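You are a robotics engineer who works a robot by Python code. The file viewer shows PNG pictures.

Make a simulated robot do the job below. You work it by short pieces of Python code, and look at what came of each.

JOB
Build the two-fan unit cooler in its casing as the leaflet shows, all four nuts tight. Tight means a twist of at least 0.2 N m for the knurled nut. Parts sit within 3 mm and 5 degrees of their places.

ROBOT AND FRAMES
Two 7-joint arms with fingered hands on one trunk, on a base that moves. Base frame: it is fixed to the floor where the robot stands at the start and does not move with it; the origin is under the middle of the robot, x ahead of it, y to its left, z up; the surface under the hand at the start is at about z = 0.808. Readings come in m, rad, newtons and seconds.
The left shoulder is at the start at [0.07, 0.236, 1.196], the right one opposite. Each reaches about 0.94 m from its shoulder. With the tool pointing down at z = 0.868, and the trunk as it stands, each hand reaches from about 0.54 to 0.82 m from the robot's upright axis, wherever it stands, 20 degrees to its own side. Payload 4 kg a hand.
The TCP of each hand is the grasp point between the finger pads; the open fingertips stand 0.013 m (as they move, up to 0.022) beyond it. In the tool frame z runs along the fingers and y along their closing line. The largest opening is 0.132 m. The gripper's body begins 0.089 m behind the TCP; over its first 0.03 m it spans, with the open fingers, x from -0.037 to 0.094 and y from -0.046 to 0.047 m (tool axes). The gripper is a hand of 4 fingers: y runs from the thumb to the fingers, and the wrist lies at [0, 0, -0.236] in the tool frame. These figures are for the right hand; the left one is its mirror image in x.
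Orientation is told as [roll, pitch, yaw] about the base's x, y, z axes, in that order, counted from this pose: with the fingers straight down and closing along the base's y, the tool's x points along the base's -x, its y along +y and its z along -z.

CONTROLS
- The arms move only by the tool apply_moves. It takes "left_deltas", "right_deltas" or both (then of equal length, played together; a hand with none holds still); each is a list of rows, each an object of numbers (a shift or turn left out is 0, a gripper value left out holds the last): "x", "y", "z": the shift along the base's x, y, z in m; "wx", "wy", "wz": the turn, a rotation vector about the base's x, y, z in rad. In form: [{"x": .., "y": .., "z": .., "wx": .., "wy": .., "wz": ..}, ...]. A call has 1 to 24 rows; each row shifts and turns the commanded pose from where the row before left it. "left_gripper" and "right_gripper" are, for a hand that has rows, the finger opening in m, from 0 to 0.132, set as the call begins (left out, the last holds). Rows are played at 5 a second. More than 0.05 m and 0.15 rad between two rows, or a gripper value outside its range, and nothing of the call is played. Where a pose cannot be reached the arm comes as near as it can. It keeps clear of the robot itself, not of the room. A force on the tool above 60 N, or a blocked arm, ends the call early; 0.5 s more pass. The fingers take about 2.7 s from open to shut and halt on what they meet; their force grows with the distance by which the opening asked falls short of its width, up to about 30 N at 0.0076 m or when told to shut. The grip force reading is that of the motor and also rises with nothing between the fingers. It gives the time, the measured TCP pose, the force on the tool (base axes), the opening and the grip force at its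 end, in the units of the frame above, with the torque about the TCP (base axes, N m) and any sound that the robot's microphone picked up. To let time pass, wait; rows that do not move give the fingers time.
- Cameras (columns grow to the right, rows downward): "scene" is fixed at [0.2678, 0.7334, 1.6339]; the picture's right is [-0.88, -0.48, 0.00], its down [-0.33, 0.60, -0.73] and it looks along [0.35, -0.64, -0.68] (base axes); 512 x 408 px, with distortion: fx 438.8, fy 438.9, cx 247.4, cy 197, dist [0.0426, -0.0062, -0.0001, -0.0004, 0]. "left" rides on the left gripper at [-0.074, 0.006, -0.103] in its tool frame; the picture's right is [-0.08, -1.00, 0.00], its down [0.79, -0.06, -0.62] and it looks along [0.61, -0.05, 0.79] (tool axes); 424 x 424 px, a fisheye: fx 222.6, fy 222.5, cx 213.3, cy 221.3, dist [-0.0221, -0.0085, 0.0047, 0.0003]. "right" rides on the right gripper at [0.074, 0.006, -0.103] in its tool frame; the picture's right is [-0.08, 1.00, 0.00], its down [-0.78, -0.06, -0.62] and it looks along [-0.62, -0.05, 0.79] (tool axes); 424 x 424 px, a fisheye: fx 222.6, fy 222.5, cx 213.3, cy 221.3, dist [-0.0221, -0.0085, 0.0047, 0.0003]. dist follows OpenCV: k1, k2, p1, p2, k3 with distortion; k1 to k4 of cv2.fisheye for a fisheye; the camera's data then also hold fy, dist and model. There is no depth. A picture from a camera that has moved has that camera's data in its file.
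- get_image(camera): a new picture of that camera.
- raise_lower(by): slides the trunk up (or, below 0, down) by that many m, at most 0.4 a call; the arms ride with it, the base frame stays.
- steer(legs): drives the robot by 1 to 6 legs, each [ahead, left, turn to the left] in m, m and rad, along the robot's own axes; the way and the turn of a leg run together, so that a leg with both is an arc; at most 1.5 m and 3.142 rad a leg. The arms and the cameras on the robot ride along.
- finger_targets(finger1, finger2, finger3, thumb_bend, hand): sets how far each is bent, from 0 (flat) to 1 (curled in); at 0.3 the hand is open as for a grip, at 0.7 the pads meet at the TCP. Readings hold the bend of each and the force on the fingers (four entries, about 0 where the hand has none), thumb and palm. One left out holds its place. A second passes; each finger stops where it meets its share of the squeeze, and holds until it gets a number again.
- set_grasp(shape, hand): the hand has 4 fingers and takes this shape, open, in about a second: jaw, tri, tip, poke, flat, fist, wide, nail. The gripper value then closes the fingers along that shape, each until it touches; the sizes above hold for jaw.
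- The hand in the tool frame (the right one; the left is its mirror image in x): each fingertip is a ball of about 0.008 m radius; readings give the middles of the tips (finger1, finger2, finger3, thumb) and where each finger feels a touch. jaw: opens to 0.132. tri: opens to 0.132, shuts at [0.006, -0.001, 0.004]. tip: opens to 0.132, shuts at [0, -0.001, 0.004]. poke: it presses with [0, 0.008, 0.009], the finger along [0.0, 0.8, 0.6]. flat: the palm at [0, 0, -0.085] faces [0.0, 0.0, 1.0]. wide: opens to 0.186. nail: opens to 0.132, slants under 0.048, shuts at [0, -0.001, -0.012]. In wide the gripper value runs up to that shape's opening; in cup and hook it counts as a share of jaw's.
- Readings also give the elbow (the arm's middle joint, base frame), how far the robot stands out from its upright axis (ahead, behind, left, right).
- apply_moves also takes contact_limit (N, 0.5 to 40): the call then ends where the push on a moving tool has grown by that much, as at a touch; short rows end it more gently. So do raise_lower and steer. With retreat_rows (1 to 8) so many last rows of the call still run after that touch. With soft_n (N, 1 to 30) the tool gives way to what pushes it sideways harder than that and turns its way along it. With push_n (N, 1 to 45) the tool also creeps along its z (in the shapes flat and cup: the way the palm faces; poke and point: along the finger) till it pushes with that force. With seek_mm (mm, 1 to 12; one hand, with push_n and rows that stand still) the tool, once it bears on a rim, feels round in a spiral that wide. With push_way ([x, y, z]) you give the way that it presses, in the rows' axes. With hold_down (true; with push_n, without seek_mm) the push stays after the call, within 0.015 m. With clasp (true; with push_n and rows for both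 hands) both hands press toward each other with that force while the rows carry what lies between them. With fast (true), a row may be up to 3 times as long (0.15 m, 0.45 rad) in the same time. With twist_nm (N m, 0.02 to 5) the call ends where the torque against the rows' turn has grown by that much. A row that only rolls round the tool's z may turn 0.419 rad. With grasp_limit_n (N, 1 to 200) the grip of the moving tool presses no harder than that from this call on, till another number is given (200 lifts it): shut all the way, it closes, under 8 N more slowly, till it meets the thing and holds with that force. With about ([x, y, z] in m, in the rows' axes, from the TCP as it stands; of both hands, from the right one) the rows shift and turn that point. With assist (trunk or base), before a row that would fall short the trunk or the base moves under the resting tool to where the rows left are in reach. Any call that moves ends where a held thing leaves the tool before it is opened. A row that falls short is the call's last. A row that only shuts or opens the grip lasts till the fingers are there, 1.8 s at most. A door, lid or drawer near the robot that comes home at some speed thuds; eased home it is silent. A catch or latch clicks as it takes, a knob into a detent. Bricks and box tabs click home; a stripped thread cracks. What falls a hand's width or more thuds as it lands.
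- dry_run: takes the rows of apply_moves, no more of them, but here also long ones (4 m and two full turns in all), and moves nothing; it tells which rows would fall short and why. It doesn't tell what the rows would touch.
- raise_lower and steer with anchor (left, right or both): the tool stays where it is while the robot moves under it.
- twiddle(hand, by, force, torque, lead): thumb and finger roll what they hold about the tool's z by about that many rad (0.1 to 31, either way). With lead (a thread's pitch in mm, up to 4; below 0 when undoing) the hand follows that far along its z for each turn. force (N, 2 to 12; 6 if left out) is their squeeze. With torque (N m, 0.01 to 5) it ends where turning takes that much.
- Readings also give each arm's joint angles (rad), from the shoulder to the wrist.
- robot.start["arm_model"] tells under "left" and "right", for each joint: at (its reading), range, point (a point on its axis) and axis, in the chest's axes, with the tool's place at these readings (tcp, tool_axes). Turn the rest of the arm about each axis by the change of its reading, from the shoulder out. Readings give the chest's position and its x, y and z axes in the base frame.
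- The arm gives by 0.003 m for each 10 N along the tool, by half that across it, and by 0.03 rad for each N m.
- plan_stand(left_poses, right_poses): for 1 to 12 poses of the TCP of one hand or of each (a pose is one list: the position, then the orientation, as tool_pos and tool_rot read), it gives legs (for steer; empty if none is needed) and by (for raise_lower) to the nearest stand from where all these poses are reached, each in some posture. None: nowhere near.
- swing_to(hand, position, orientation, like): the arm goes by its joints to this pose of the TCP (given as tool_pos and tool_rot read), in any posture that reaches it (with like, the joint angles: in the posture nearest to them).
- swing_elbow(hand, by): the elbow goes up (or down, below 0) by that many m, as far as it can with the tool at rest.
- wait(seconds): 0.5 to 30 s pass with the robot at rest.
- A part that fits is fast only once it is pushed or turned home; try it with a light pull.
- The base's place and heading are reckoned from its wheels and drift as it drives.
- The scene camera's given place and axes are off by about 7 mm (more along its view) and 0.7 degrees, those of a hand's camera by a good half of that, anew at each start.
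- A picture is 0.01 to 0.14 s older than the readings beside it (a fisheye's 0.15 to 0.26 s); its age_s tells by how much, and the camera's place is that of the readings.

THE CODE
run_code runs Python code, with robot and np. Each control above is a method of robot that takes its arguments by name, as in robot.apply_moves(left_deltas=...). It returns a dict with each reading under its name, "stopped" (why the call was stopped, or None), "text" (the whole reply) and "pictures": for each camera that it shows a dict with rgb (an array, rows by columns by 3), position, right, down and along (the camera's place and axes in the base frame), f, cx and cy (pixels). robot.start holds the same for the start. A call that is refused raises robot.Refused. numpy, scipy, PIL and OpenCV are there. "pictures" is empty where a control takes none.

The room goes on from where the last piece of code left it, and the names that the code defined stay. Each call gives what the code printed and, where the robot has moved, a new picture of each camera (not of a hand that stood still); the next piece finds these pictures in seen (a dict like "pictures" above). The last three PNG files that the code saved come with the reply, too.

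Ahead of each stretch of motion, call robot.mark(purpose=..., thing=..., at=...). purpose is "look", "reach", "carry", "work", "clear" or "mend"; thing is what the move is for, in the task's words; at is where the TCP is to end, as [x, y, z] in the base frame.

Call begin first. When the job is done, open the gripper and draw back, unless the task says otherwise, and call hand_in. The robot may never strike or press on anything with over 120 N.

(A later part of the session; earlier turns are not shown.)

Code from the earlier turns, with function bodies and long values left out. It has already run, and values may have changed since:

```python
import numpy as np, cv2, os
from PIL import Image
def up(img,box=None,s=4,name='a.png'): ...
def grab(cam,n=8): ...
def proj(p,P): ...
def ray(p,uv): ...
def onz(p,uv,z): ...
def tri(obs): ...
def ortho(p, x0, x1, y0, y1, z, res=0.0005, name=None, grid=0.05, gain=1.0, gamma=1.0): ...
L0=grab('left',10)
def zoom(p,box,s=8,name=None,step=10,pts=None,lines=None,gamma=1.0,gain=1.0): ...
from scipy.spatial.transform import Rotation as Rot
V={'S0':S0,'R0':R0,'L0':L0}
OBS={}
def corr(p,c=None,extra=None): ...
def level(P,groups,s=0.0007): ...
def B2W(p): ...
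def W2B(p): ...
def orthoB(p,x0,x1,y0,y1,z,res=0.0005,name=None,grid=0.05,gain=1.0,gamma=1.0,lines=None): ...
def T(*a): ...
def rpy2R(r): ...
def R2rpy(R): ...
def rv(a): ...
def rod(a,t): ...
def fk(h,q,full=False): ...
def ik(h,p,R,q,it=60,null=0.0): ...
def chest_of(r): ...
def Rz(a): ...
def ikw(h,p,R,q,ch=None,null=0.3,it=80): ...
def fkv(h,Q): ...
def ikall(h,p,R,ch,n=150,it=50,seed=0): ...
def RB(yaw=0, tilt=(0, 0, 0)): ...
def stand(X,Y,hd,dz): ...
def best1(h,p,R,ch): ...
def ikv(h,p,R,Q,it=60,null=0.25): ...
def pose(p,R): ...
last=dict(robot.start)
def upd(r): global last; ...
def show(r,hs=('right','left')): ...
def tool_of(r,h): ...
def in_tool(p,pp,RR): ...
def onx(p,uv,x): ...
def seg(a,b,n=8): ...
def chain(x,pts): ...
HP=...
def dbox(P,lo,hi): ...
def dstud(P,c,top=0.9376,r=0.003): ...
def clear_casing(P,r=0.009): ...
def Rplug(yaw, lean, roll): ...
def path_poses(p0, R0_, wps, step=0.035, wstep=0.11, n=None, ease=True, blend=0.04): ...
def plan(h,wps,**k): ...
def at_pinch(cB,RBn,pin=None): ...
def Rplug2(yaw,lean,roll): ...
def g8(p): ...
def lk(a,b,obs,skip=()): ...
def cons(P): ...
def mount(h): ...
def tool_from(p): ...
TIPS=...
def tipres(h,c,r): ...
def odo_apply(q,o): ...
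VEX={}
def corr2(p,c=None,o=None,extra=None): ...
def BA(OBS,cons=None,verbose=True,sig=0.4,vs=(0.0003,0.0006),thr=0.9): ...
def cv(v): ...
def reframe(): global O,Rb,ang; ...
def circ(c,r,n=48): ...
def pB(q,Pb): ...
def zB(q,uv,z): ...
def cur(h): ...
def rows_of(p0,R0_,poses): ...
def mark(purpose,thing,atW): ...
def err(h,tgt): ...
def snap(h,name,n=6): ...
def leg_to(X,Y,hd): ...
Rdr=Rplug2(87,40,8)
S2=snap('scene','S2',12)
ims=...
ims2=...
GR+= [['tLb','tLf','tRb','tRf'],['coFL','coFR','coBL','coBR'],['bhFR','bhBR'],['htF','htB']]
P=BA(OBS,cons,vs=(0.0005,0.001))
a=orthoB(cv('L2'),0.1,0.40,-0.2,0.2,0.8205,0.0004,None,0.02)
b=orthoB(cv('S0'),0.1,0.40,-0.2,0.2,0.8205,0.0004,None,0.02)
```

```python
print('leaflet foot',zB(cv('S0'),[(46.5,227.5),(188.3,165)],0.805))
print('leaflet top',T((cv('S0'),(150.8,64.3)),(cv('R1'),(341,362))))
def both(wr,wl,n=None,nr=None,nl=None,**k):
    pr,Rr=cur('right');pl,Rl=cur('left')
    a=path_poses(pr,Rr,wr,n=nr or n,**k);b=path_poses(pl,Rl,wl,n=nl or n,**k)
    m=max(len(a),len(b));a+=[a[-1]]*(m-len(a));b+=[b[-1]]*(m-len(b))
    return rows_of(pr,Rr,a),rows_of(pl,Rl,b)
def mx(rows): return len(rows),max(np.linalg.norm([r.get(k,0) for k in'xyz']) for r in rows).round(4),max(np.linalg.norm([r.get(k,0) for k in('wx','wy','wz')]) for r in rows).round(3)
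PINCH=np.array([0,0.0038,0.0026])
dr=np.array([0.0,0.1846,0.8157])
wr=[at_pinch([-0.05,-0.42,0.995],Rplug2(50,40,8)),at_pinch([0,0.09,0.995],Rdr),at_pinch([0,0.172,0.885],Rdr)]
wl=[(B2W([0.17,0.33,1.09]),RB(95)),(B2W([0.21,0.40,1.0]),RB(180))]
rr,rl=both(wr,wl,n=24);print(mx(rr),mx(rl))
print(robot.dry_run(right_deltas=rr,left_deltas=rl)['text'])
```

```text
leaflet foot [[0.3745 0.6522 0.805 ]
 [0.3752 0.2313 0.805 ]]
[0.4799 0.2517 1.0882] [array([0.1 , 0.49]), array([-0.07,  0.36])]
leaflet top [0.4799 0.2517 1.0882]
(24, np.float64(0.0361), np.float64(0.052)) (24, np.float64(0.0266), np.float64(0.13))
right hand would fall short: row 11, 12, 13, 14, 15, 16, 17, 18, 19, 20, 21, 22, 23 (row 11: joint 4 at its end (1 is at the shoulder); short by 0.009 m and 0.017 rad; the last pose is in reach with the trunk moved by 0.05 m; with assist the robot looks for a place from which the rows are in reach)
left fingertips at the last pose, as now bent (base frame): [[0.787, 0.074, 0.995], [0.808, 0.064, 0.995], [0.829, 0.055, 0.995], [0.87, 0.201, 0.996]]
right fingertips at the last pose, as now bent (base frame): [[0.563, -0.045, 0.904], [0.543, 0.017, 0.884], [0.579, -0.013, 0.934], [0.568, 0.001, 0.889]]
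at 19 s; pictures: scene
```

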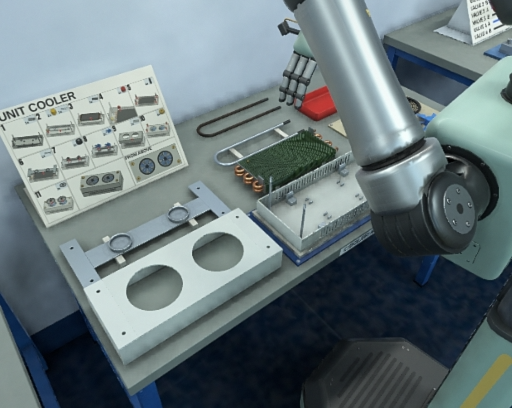

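```python
wr=[at_pinch([0.02,-0.42,0.985],Rplug2(70,40,8)),at_pinch([0.09,-0.12,0.995],Rdr),at_pinch([0.02,0.12,0.99],Rdr),at_pinch([0,0.172,0.885],Rdr)]
rr,rl=both(wr,wl,n=24);print(mx(rr),mx(rl))
print(robot.dry_run(right_deltas=rr,left_deltas=rl)['text'])
pr,Rr=cur('right');ps=path_poses(pr,Rr,wr,n=24)
pl,Rl=cur('left');pls=path_poses(pl,Rl,wl,n=24)
for (p_,R_),(p2,R2) in zip(ps,pls):
    allp=np.vstack(list(HP.values()));d=clear_casing(W2B(allp@R_.T+p_)-[0,0,0.0075]);m=min(d,key=d.get)
    print(W2B(p_),m,round(d[m],3),W2B(p2))
```

```text
(24, np.float64(0.0382), np.float64(0.118)) (24, np.float64(0.0266), np.float64(0.13))
every row is in reach
left fingertips at the last pose, as now bent (base frame): [[0.787, 0.074, 0.995], [0.808, 0.064, 0.995], [0.829, 0.055, 0.995], [0.87, 0.201, 0.996]]
right fingertips at the last pose, as now bent (base frame): [[0.564, -0.045, 0.904], [0.544, 0.017, 0.884], [0.58, -0.013, 0.934], [0.568, 0.0, 0.889]]
[-0.0667 -0.537   0.8961] floor 0.075 [0.105  0.0509 1.1143]
[-0.0466 -0.5115  0.9163] floor 0.095 [0.111  0.0767 1.112 ]
[-0.0265 -0.486   0.9364] floor 0.115 [0.1171 0.1025 1.1098]
[-0.0064 -0.4605  0.9566] floor 0.135 [0.1231 0.1283 1.1075]
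[ 0.0126 -0.434   0.975 ] floor 0.153 [0.1291 0.1541 1.1053]
[ 0.027  -0.4026  0.9856] floor 0.164 [0.1351 0.1799 1.1031]
[ 0.0367 -0.3664  0.9884] floor 0.167 [0.1411 0.2057 1.1008]
[ 0.0454 -0.3293  0.9897] BR 0.142 [0.1471 0.2315 1.0986]
[ 0.0541 -0.2921  0.9909] BR 0.106 [0.1531 0.2573 1.0963]
[ 0.0628 -0.2549  0.9921] BR 0.073 [0.1591 0.2831 1.0941]
[ 0.0715 -0.2178  0.9934] BR 0.046 [0.1651 0.3086 1.0918]
[ 0.0802 -0.1806  0.9946] BR 0.035 [0.1702 0.3276 1.0876]
[ 0.0877 -0.1434  0.9957] BR 0.05 [0.1741 0.3372 1.0807]
[ 0.0875 -0.1065  0.996 ] BR 0.061 [0.1776 0.3434 1.0728]
[ 0.079  -0.0698  0.9955] BR 0.063 [0.1811 0.3495 1.065 ]
[ 0.0683 -0.0331  0.9947] BR 0.061 [0.1846 0.3556 1.0571]
[0.0576 0.0035 0.994 ] BR 0.071 [0.1881 0.3617 1.0492]
[0.047  0.0402 0.9932] BR 0.088 [0.1916 0.3678 1.0413]
[0.0363 0.0769 0.9924] BL 0.1 [0.1951 0.374  1.0335]
[0.0265 0.1092 0.9846] BL 0.069 [0.1986 0.3801 1.0256]
[0.0186 0.1327 0.962 ] BL 0.042 [0.2021 0.3862 1.0177]
[0.0121 0.1497 0.9287] BL 0.025 [0.2056 0.3923 1.0098]
[0.007  0.1631 0.9018] BL 0.016 [0.2084 0.3972 1.0035]
[0.0041 0.1706 0.8866] BL 0.012 [0.21 0.4  1.  ]
at 19 s; pictures: scene
```

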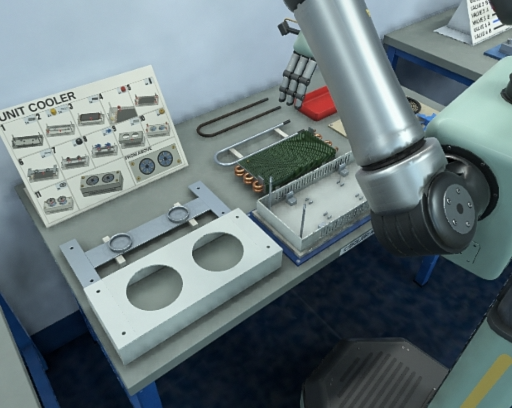

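```python
wr[-1]=at_pinch([0,0.165,0.885],Rdr)
rr,rl=both(wr,wl,n=24)
mark('carry','yellow drain plug',at_pinch([0,0.1846,0.825],Rdr)[0])
r=upd(robot.apply_moves(right_deltas=rr,left_deltas=rl));show(r);err('right',wr[-1]);print(r['right_fingertips'])
snap('right','R6');snap('left','L3',12)
q=cv('R6')
zoom(q,(60,20,360,260),5,'a.png',pts=proj(q,[P[k] for k in P]))
zoom(cv('L3'),(0,0,424,424),3.5,'b.png',step=20,pts=proj(cv('L3'),[P[k] for k in P]))
```

```text
t 25.0 stopped: None
  right B [0.0055 0.1651 0.8878] rpyB [  7.95 -39.86  88.58] F [-0.1, 0.1, -0.3] T [0.02, -0.01, -0.01] open 0.0332 gf 8.9
     q [1.084, 0.559, -1.21, 2.094, -1.134, -0.183, -0.103] bend [1.0, 0.64, 1.0, 0.66] ff [0.1, 8.9, 0.0, 0.0, 8.9, 0.1]
  left B [0.2077 0.4032 1.0014] rpyB [ -0.36  -0.01 179.79] F [0.5, 0.5, -0.7] T [-0.02, 0.01, 0.0] open 0.1318 gf 0.1
     q [2.1, 0.415, -2.279, 1.185, -1.318, 0.613, 0.494] bend [0.3, 0.3, 0.3, 0.3] ff [0.0, 0.0, 0.0, 0.1, 0.1, 0.0]
  | right_touch: [-, [0.0005, 0.0123, 0.0049], -, [-0.0002, -0.0055, 0.0002]] | left joints allow a turn about the tool's z of: [3.665, -2.443] | right joints allow a turn about the tool's z of: [3.142, -2.967]
right err to aim mm [1.4 1.6 1.3] deg [-0.14 -0.03 -0.08]
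[[0.0223, -0.0211, -0.0441], [0.0003, 0.0166, 0.0068], [-0.0227, -0.0231, -0.0438], [-0.0003, -0.011, -0.0028]]
at 25 s; pictures: scene, right, left, a.png, b.png
```

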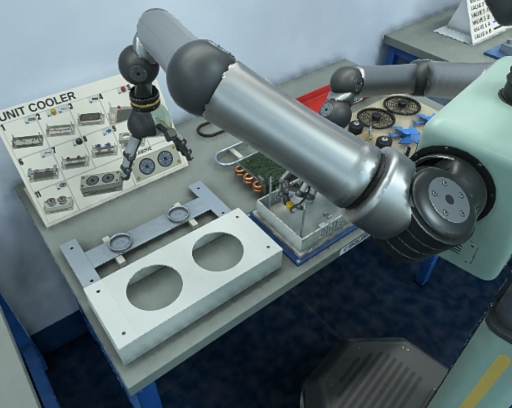

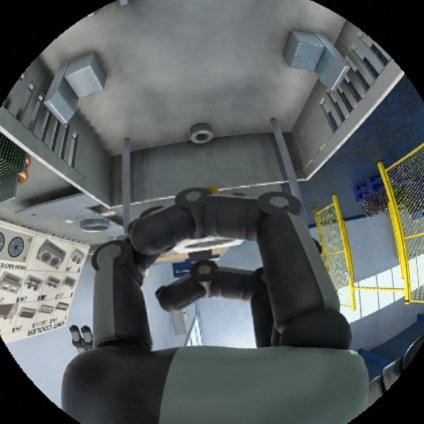

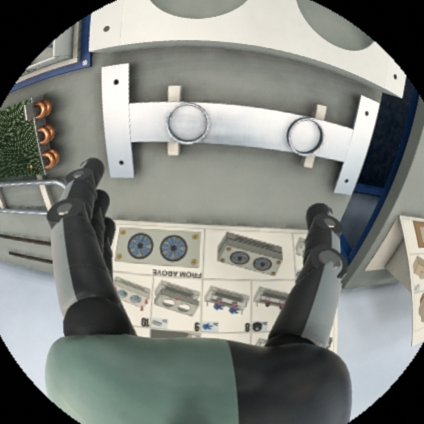

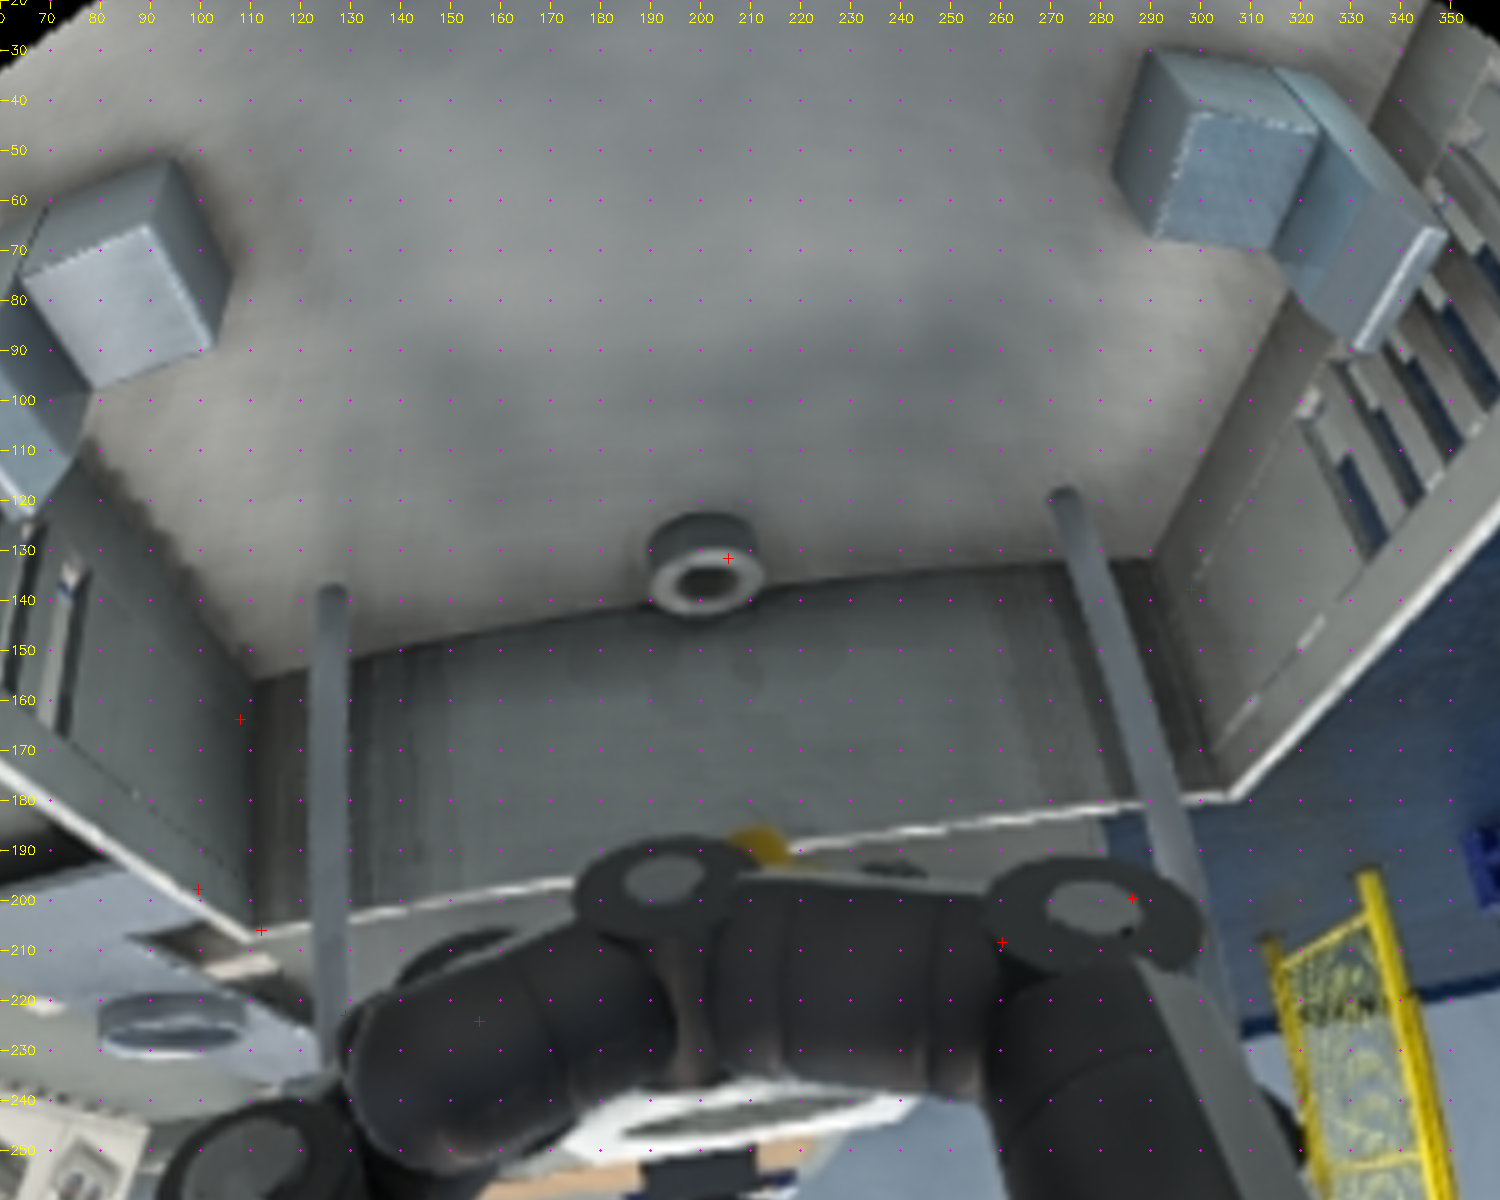

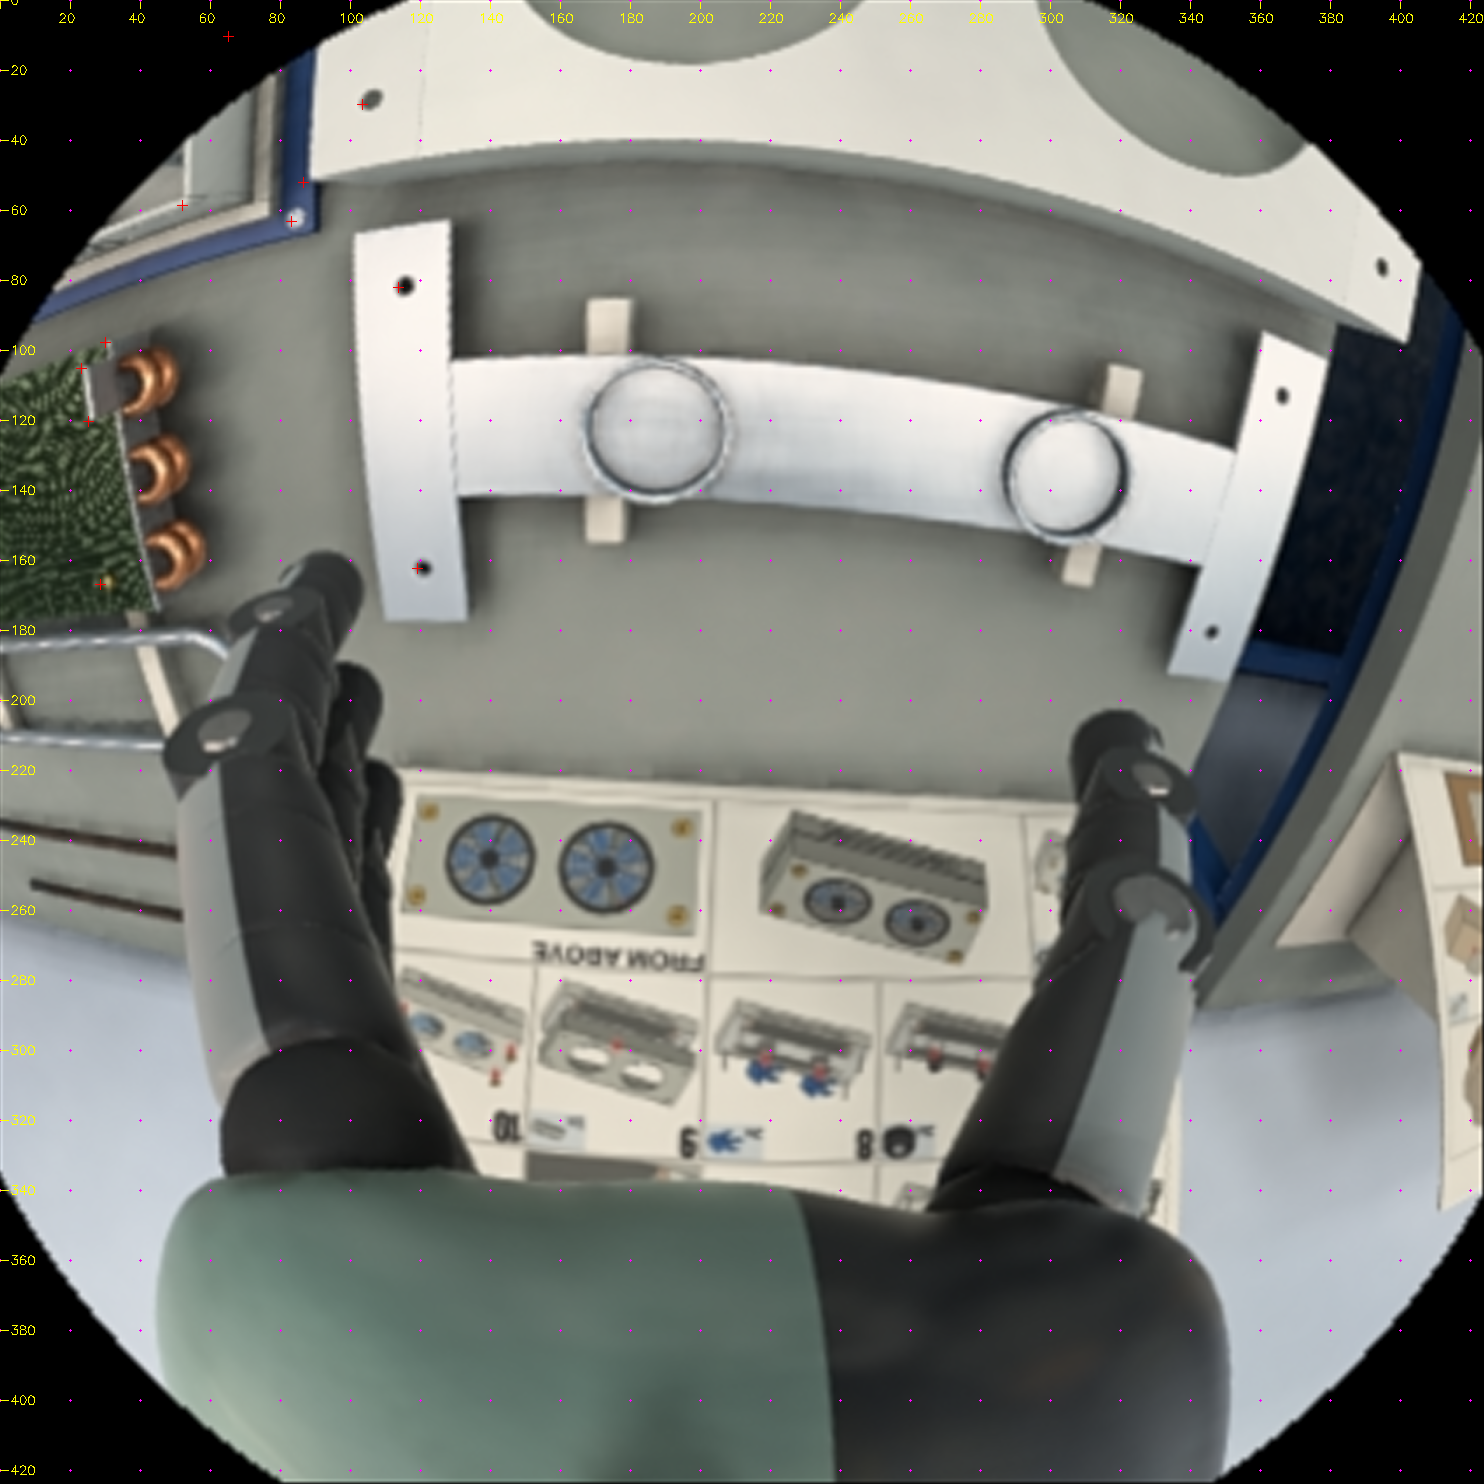

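```python
old={k:V[k] for k in('R6','L3')};rd0={h:tool_of(last,h) for h in('right','left')}
r=upd(robot.wait(seconds=0.5))
snap('right','R6');snap('left','L3',12)
for k,box,h in(('R6',(60,20,360,170),'right'),('L3',(90,20,380,190),'left')):
    a,b=old[k],V[k]
    ga=cv2.cvtColor(a['rgb'].astype(np.float32),cv2.COLOR_RGB2GRAY)[box[1]:box[3],box[0]:box[2]];gb=cv2.cvtColor(b['rgb'].astype(np.float32),cv2.COLOR_RGB2GRAY)[box[1]:box[3],box[0]:box[2]]
    cc,w=cv2.findTransformECC(ga,gb,np.eye(2,3,dtype=np.float32),cv2.MOTION_TRANSLATION);print(k,'img shift',w[:,2],cc,'cam pos change',b['position']-a['position'],'read change',tool_of(last,h)[0]-rd0[h][0],'read-cam',tool_of(last,h)[0]-tool_from(b)[0])
for k in('R2','R3','R4','R5','L2'):
    p_=V[k];rdg=p_.get('read',p_.get('tool'));print(k,'read-cam',((rdg[0]-tool_from(p_)[0])*1000).round(1),'BA-cam',(VEX.get(k,np.zeros(6))*1000).round(1),'rot',(Rot.from_matrix(rdg[1]@tool_from(p_)[1].T).as_rotvec()*1000).round(1))
zoom(cv('R6'),(160,105,250,215),12,'a.png',pts=proj(cv('R6'),[P[k] for k in P]),gamma=0.8)
zoom(cv('L3'),(10,10,230,190),7,'b.png',pts=proj(cv('L3'),[P[k] for k in P]))
zoom(cv('L3'),(260,20,420,210),7,'c.png')
```

```text
R6 img shift [1.1165 0.2827] 0.981259093498472 cam pos change [0.0001 0.     0.    ] read change [0.0001 0.     0.    ] read-cam [ 0.0004 -0.0005 -0.0002]
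L3 img shift [0.0426 0.3535] 0.9945762816681746 cam pos change [0.0001 0.0001 0.    ] read change [0.0001 0.0001 0.    ] read-cam [ 0.0002 -0.0023 -0.0028]
R2 read-cam [ 0.  -1.3  0.8] BA-cam [ 0.4  0.3  0.6  0.9 -0.2 -0.2] rot [ 1.3 -0.8 -0.2]
R3 read-cam [-0.2 -0.6 -0.4] BA-cam [0. 0. 0. 0. 0. 0.] rot [0.5 0.7 3.2]
R4 read-cam [-0.4 -1.9 -0.4] BA-cam [-1.2 -0.2 -1.1 -0.3  0.7  0.1] rot [-0.6  0.5  1.7]
R5 read-cam [ 0.3 -1.3  1.9] BA-cam [ 0.1  0.2  0.3  0.1 -0.2  0.5] rot [-1.4 -0.4  1.2]
L2 read-cam [ 0.7  0.7 -1.7] BA-cam [-0.1 -0.2 -0.6 -0.2  0.2 -0.2] rot [-0.8 -0.7 -2.6]
at 26 s; pictures: scene, a.png, b.png, c.png
```

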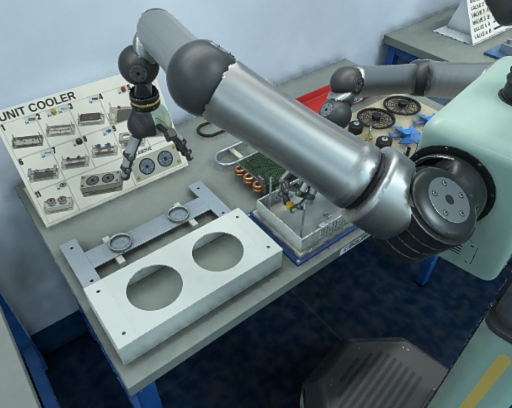

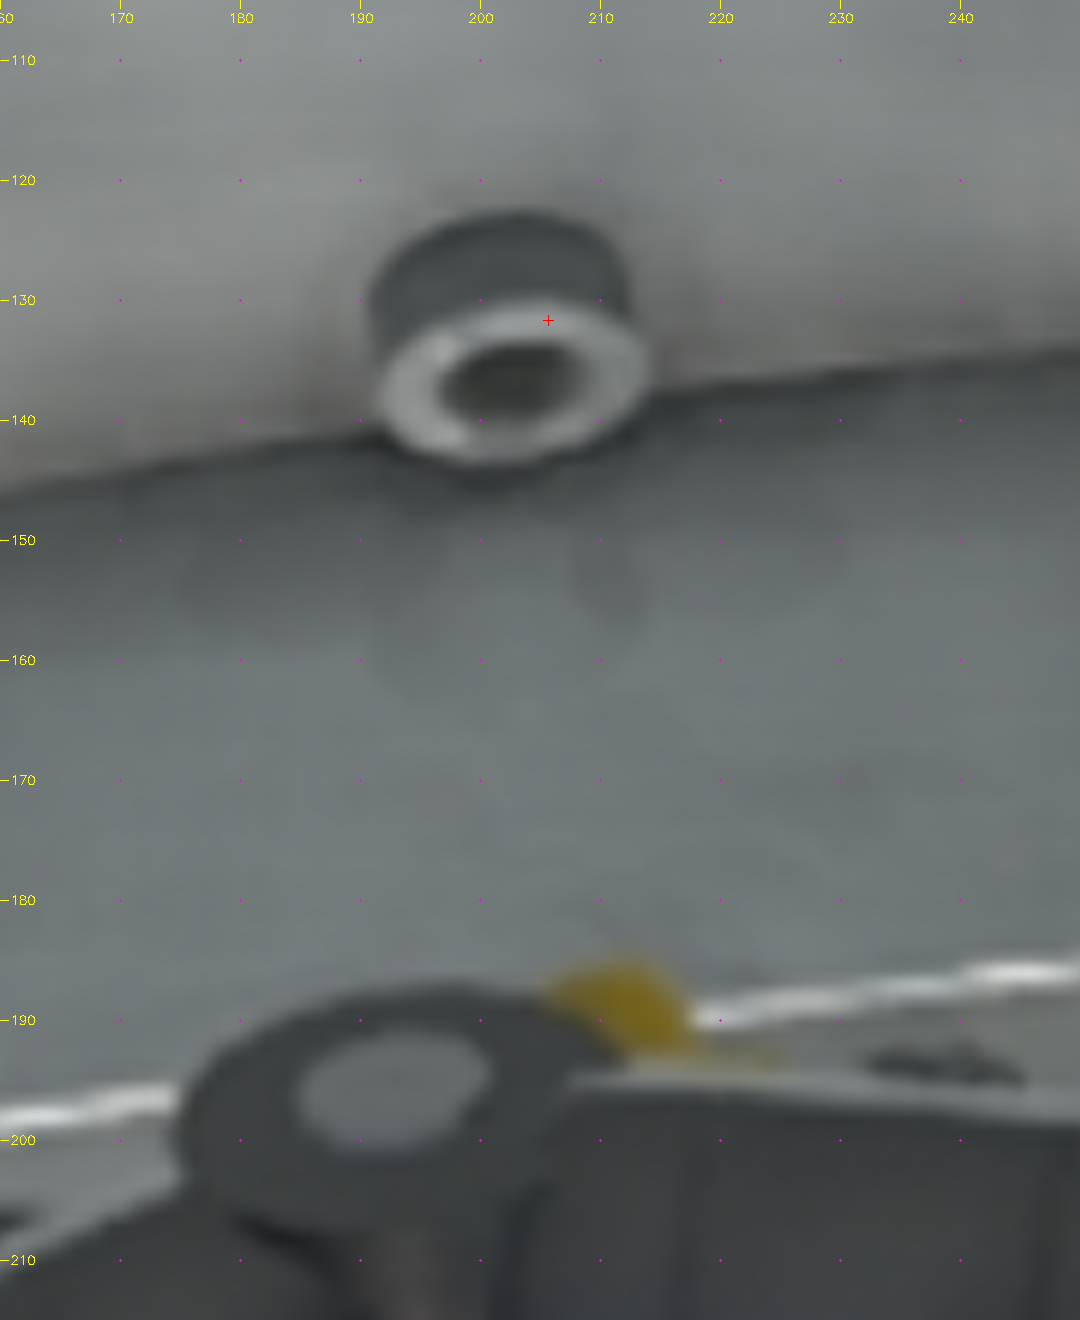

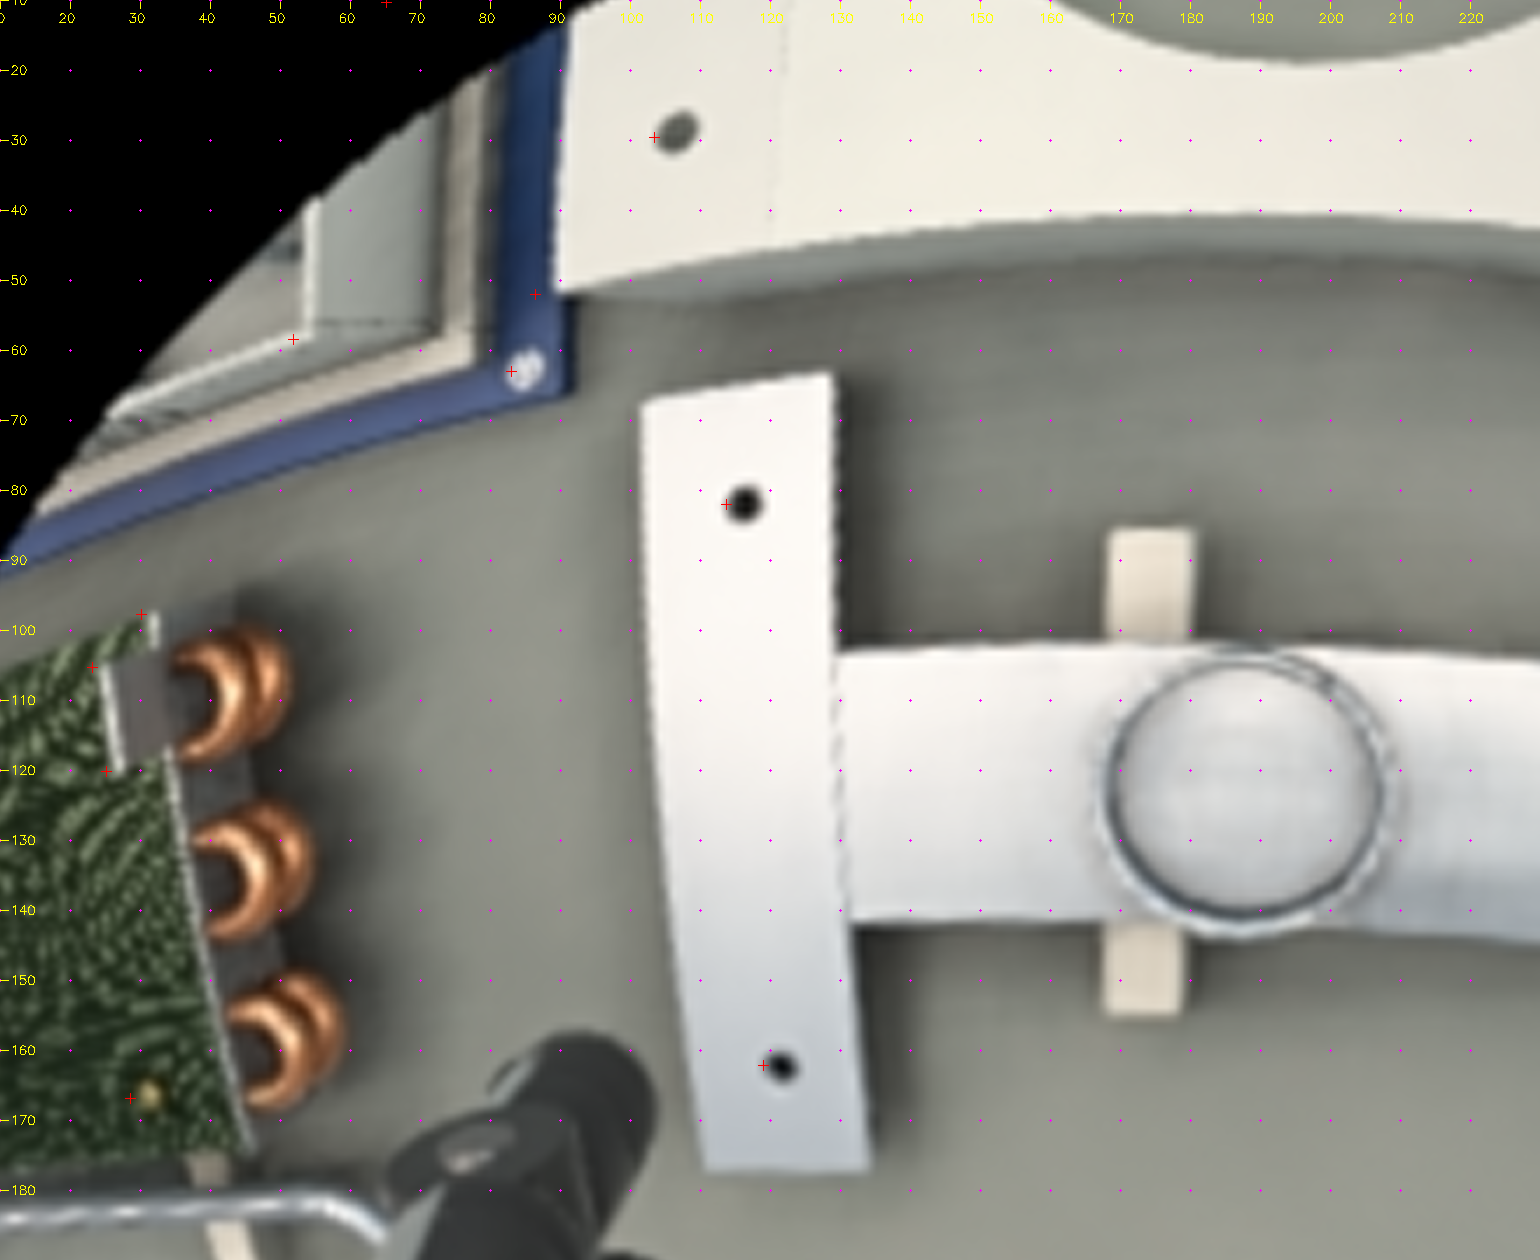

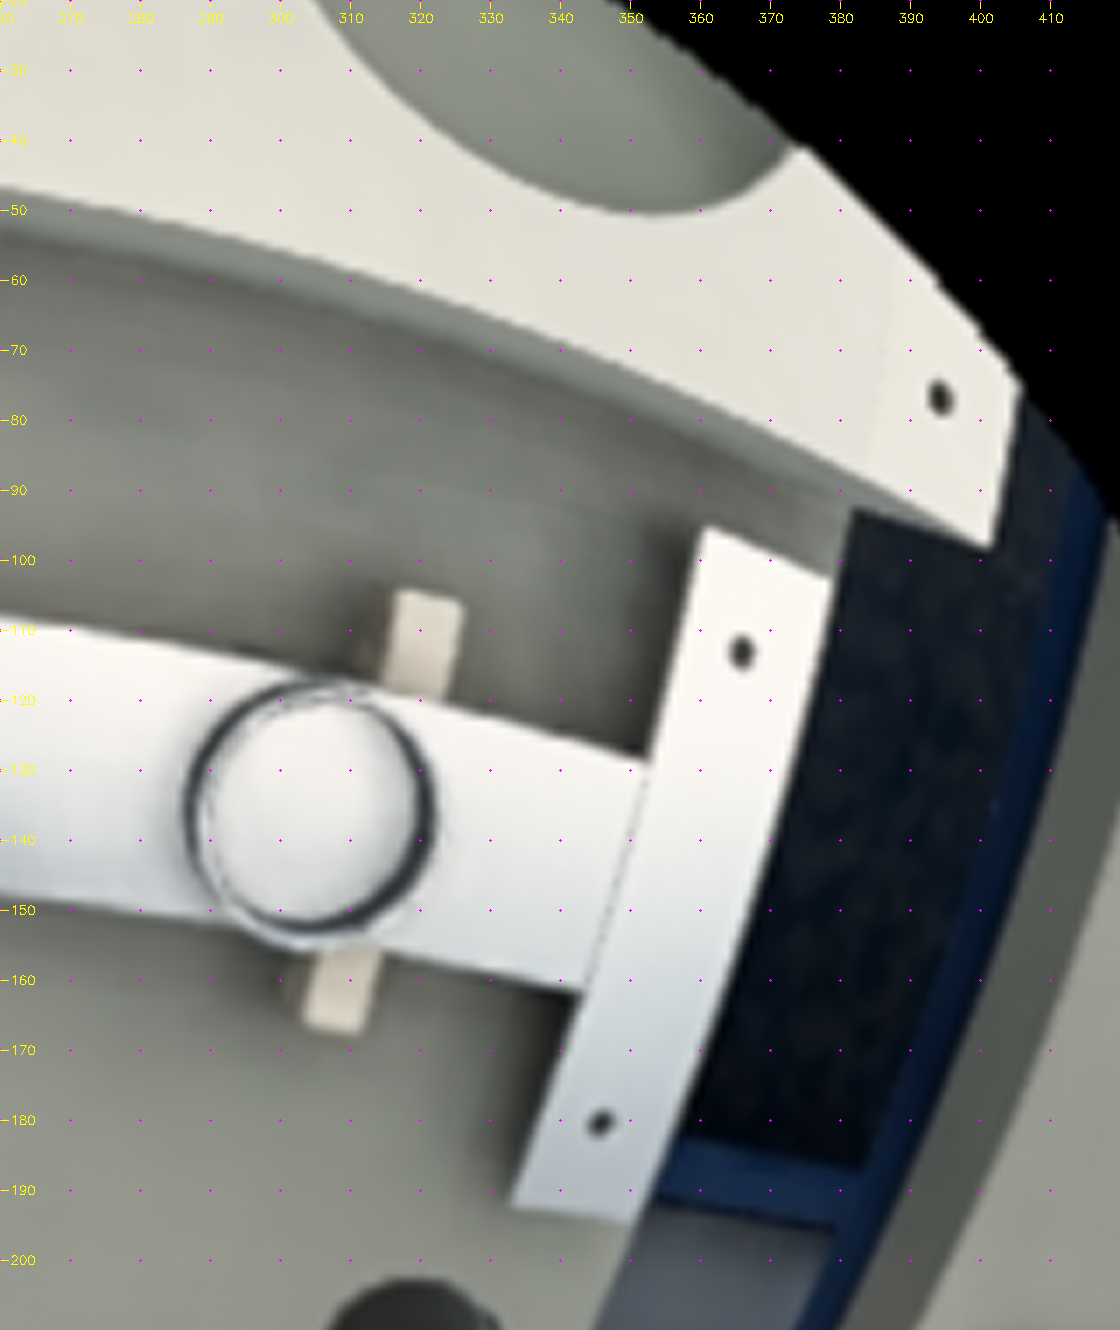

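```python
a=zoom(V['R6'],(35,40,145,220),7);b=zoom(V['R6'],(260,20,370,200),7)
Image.fromarray(np.hstack([a,b])).save('a.png')
a=zoom(L0,(178,50,240,138),12);b=zoom(V['L2'],(145,115,207,203),12)
Image.fromarray(np.hstack([a,b])).save('b.png')
zoom(snap('scene','S3',12),(265,180,325,230),18,'c.png')
```

```text
at 26 s; pictures: a.png, b.png, c.png
```

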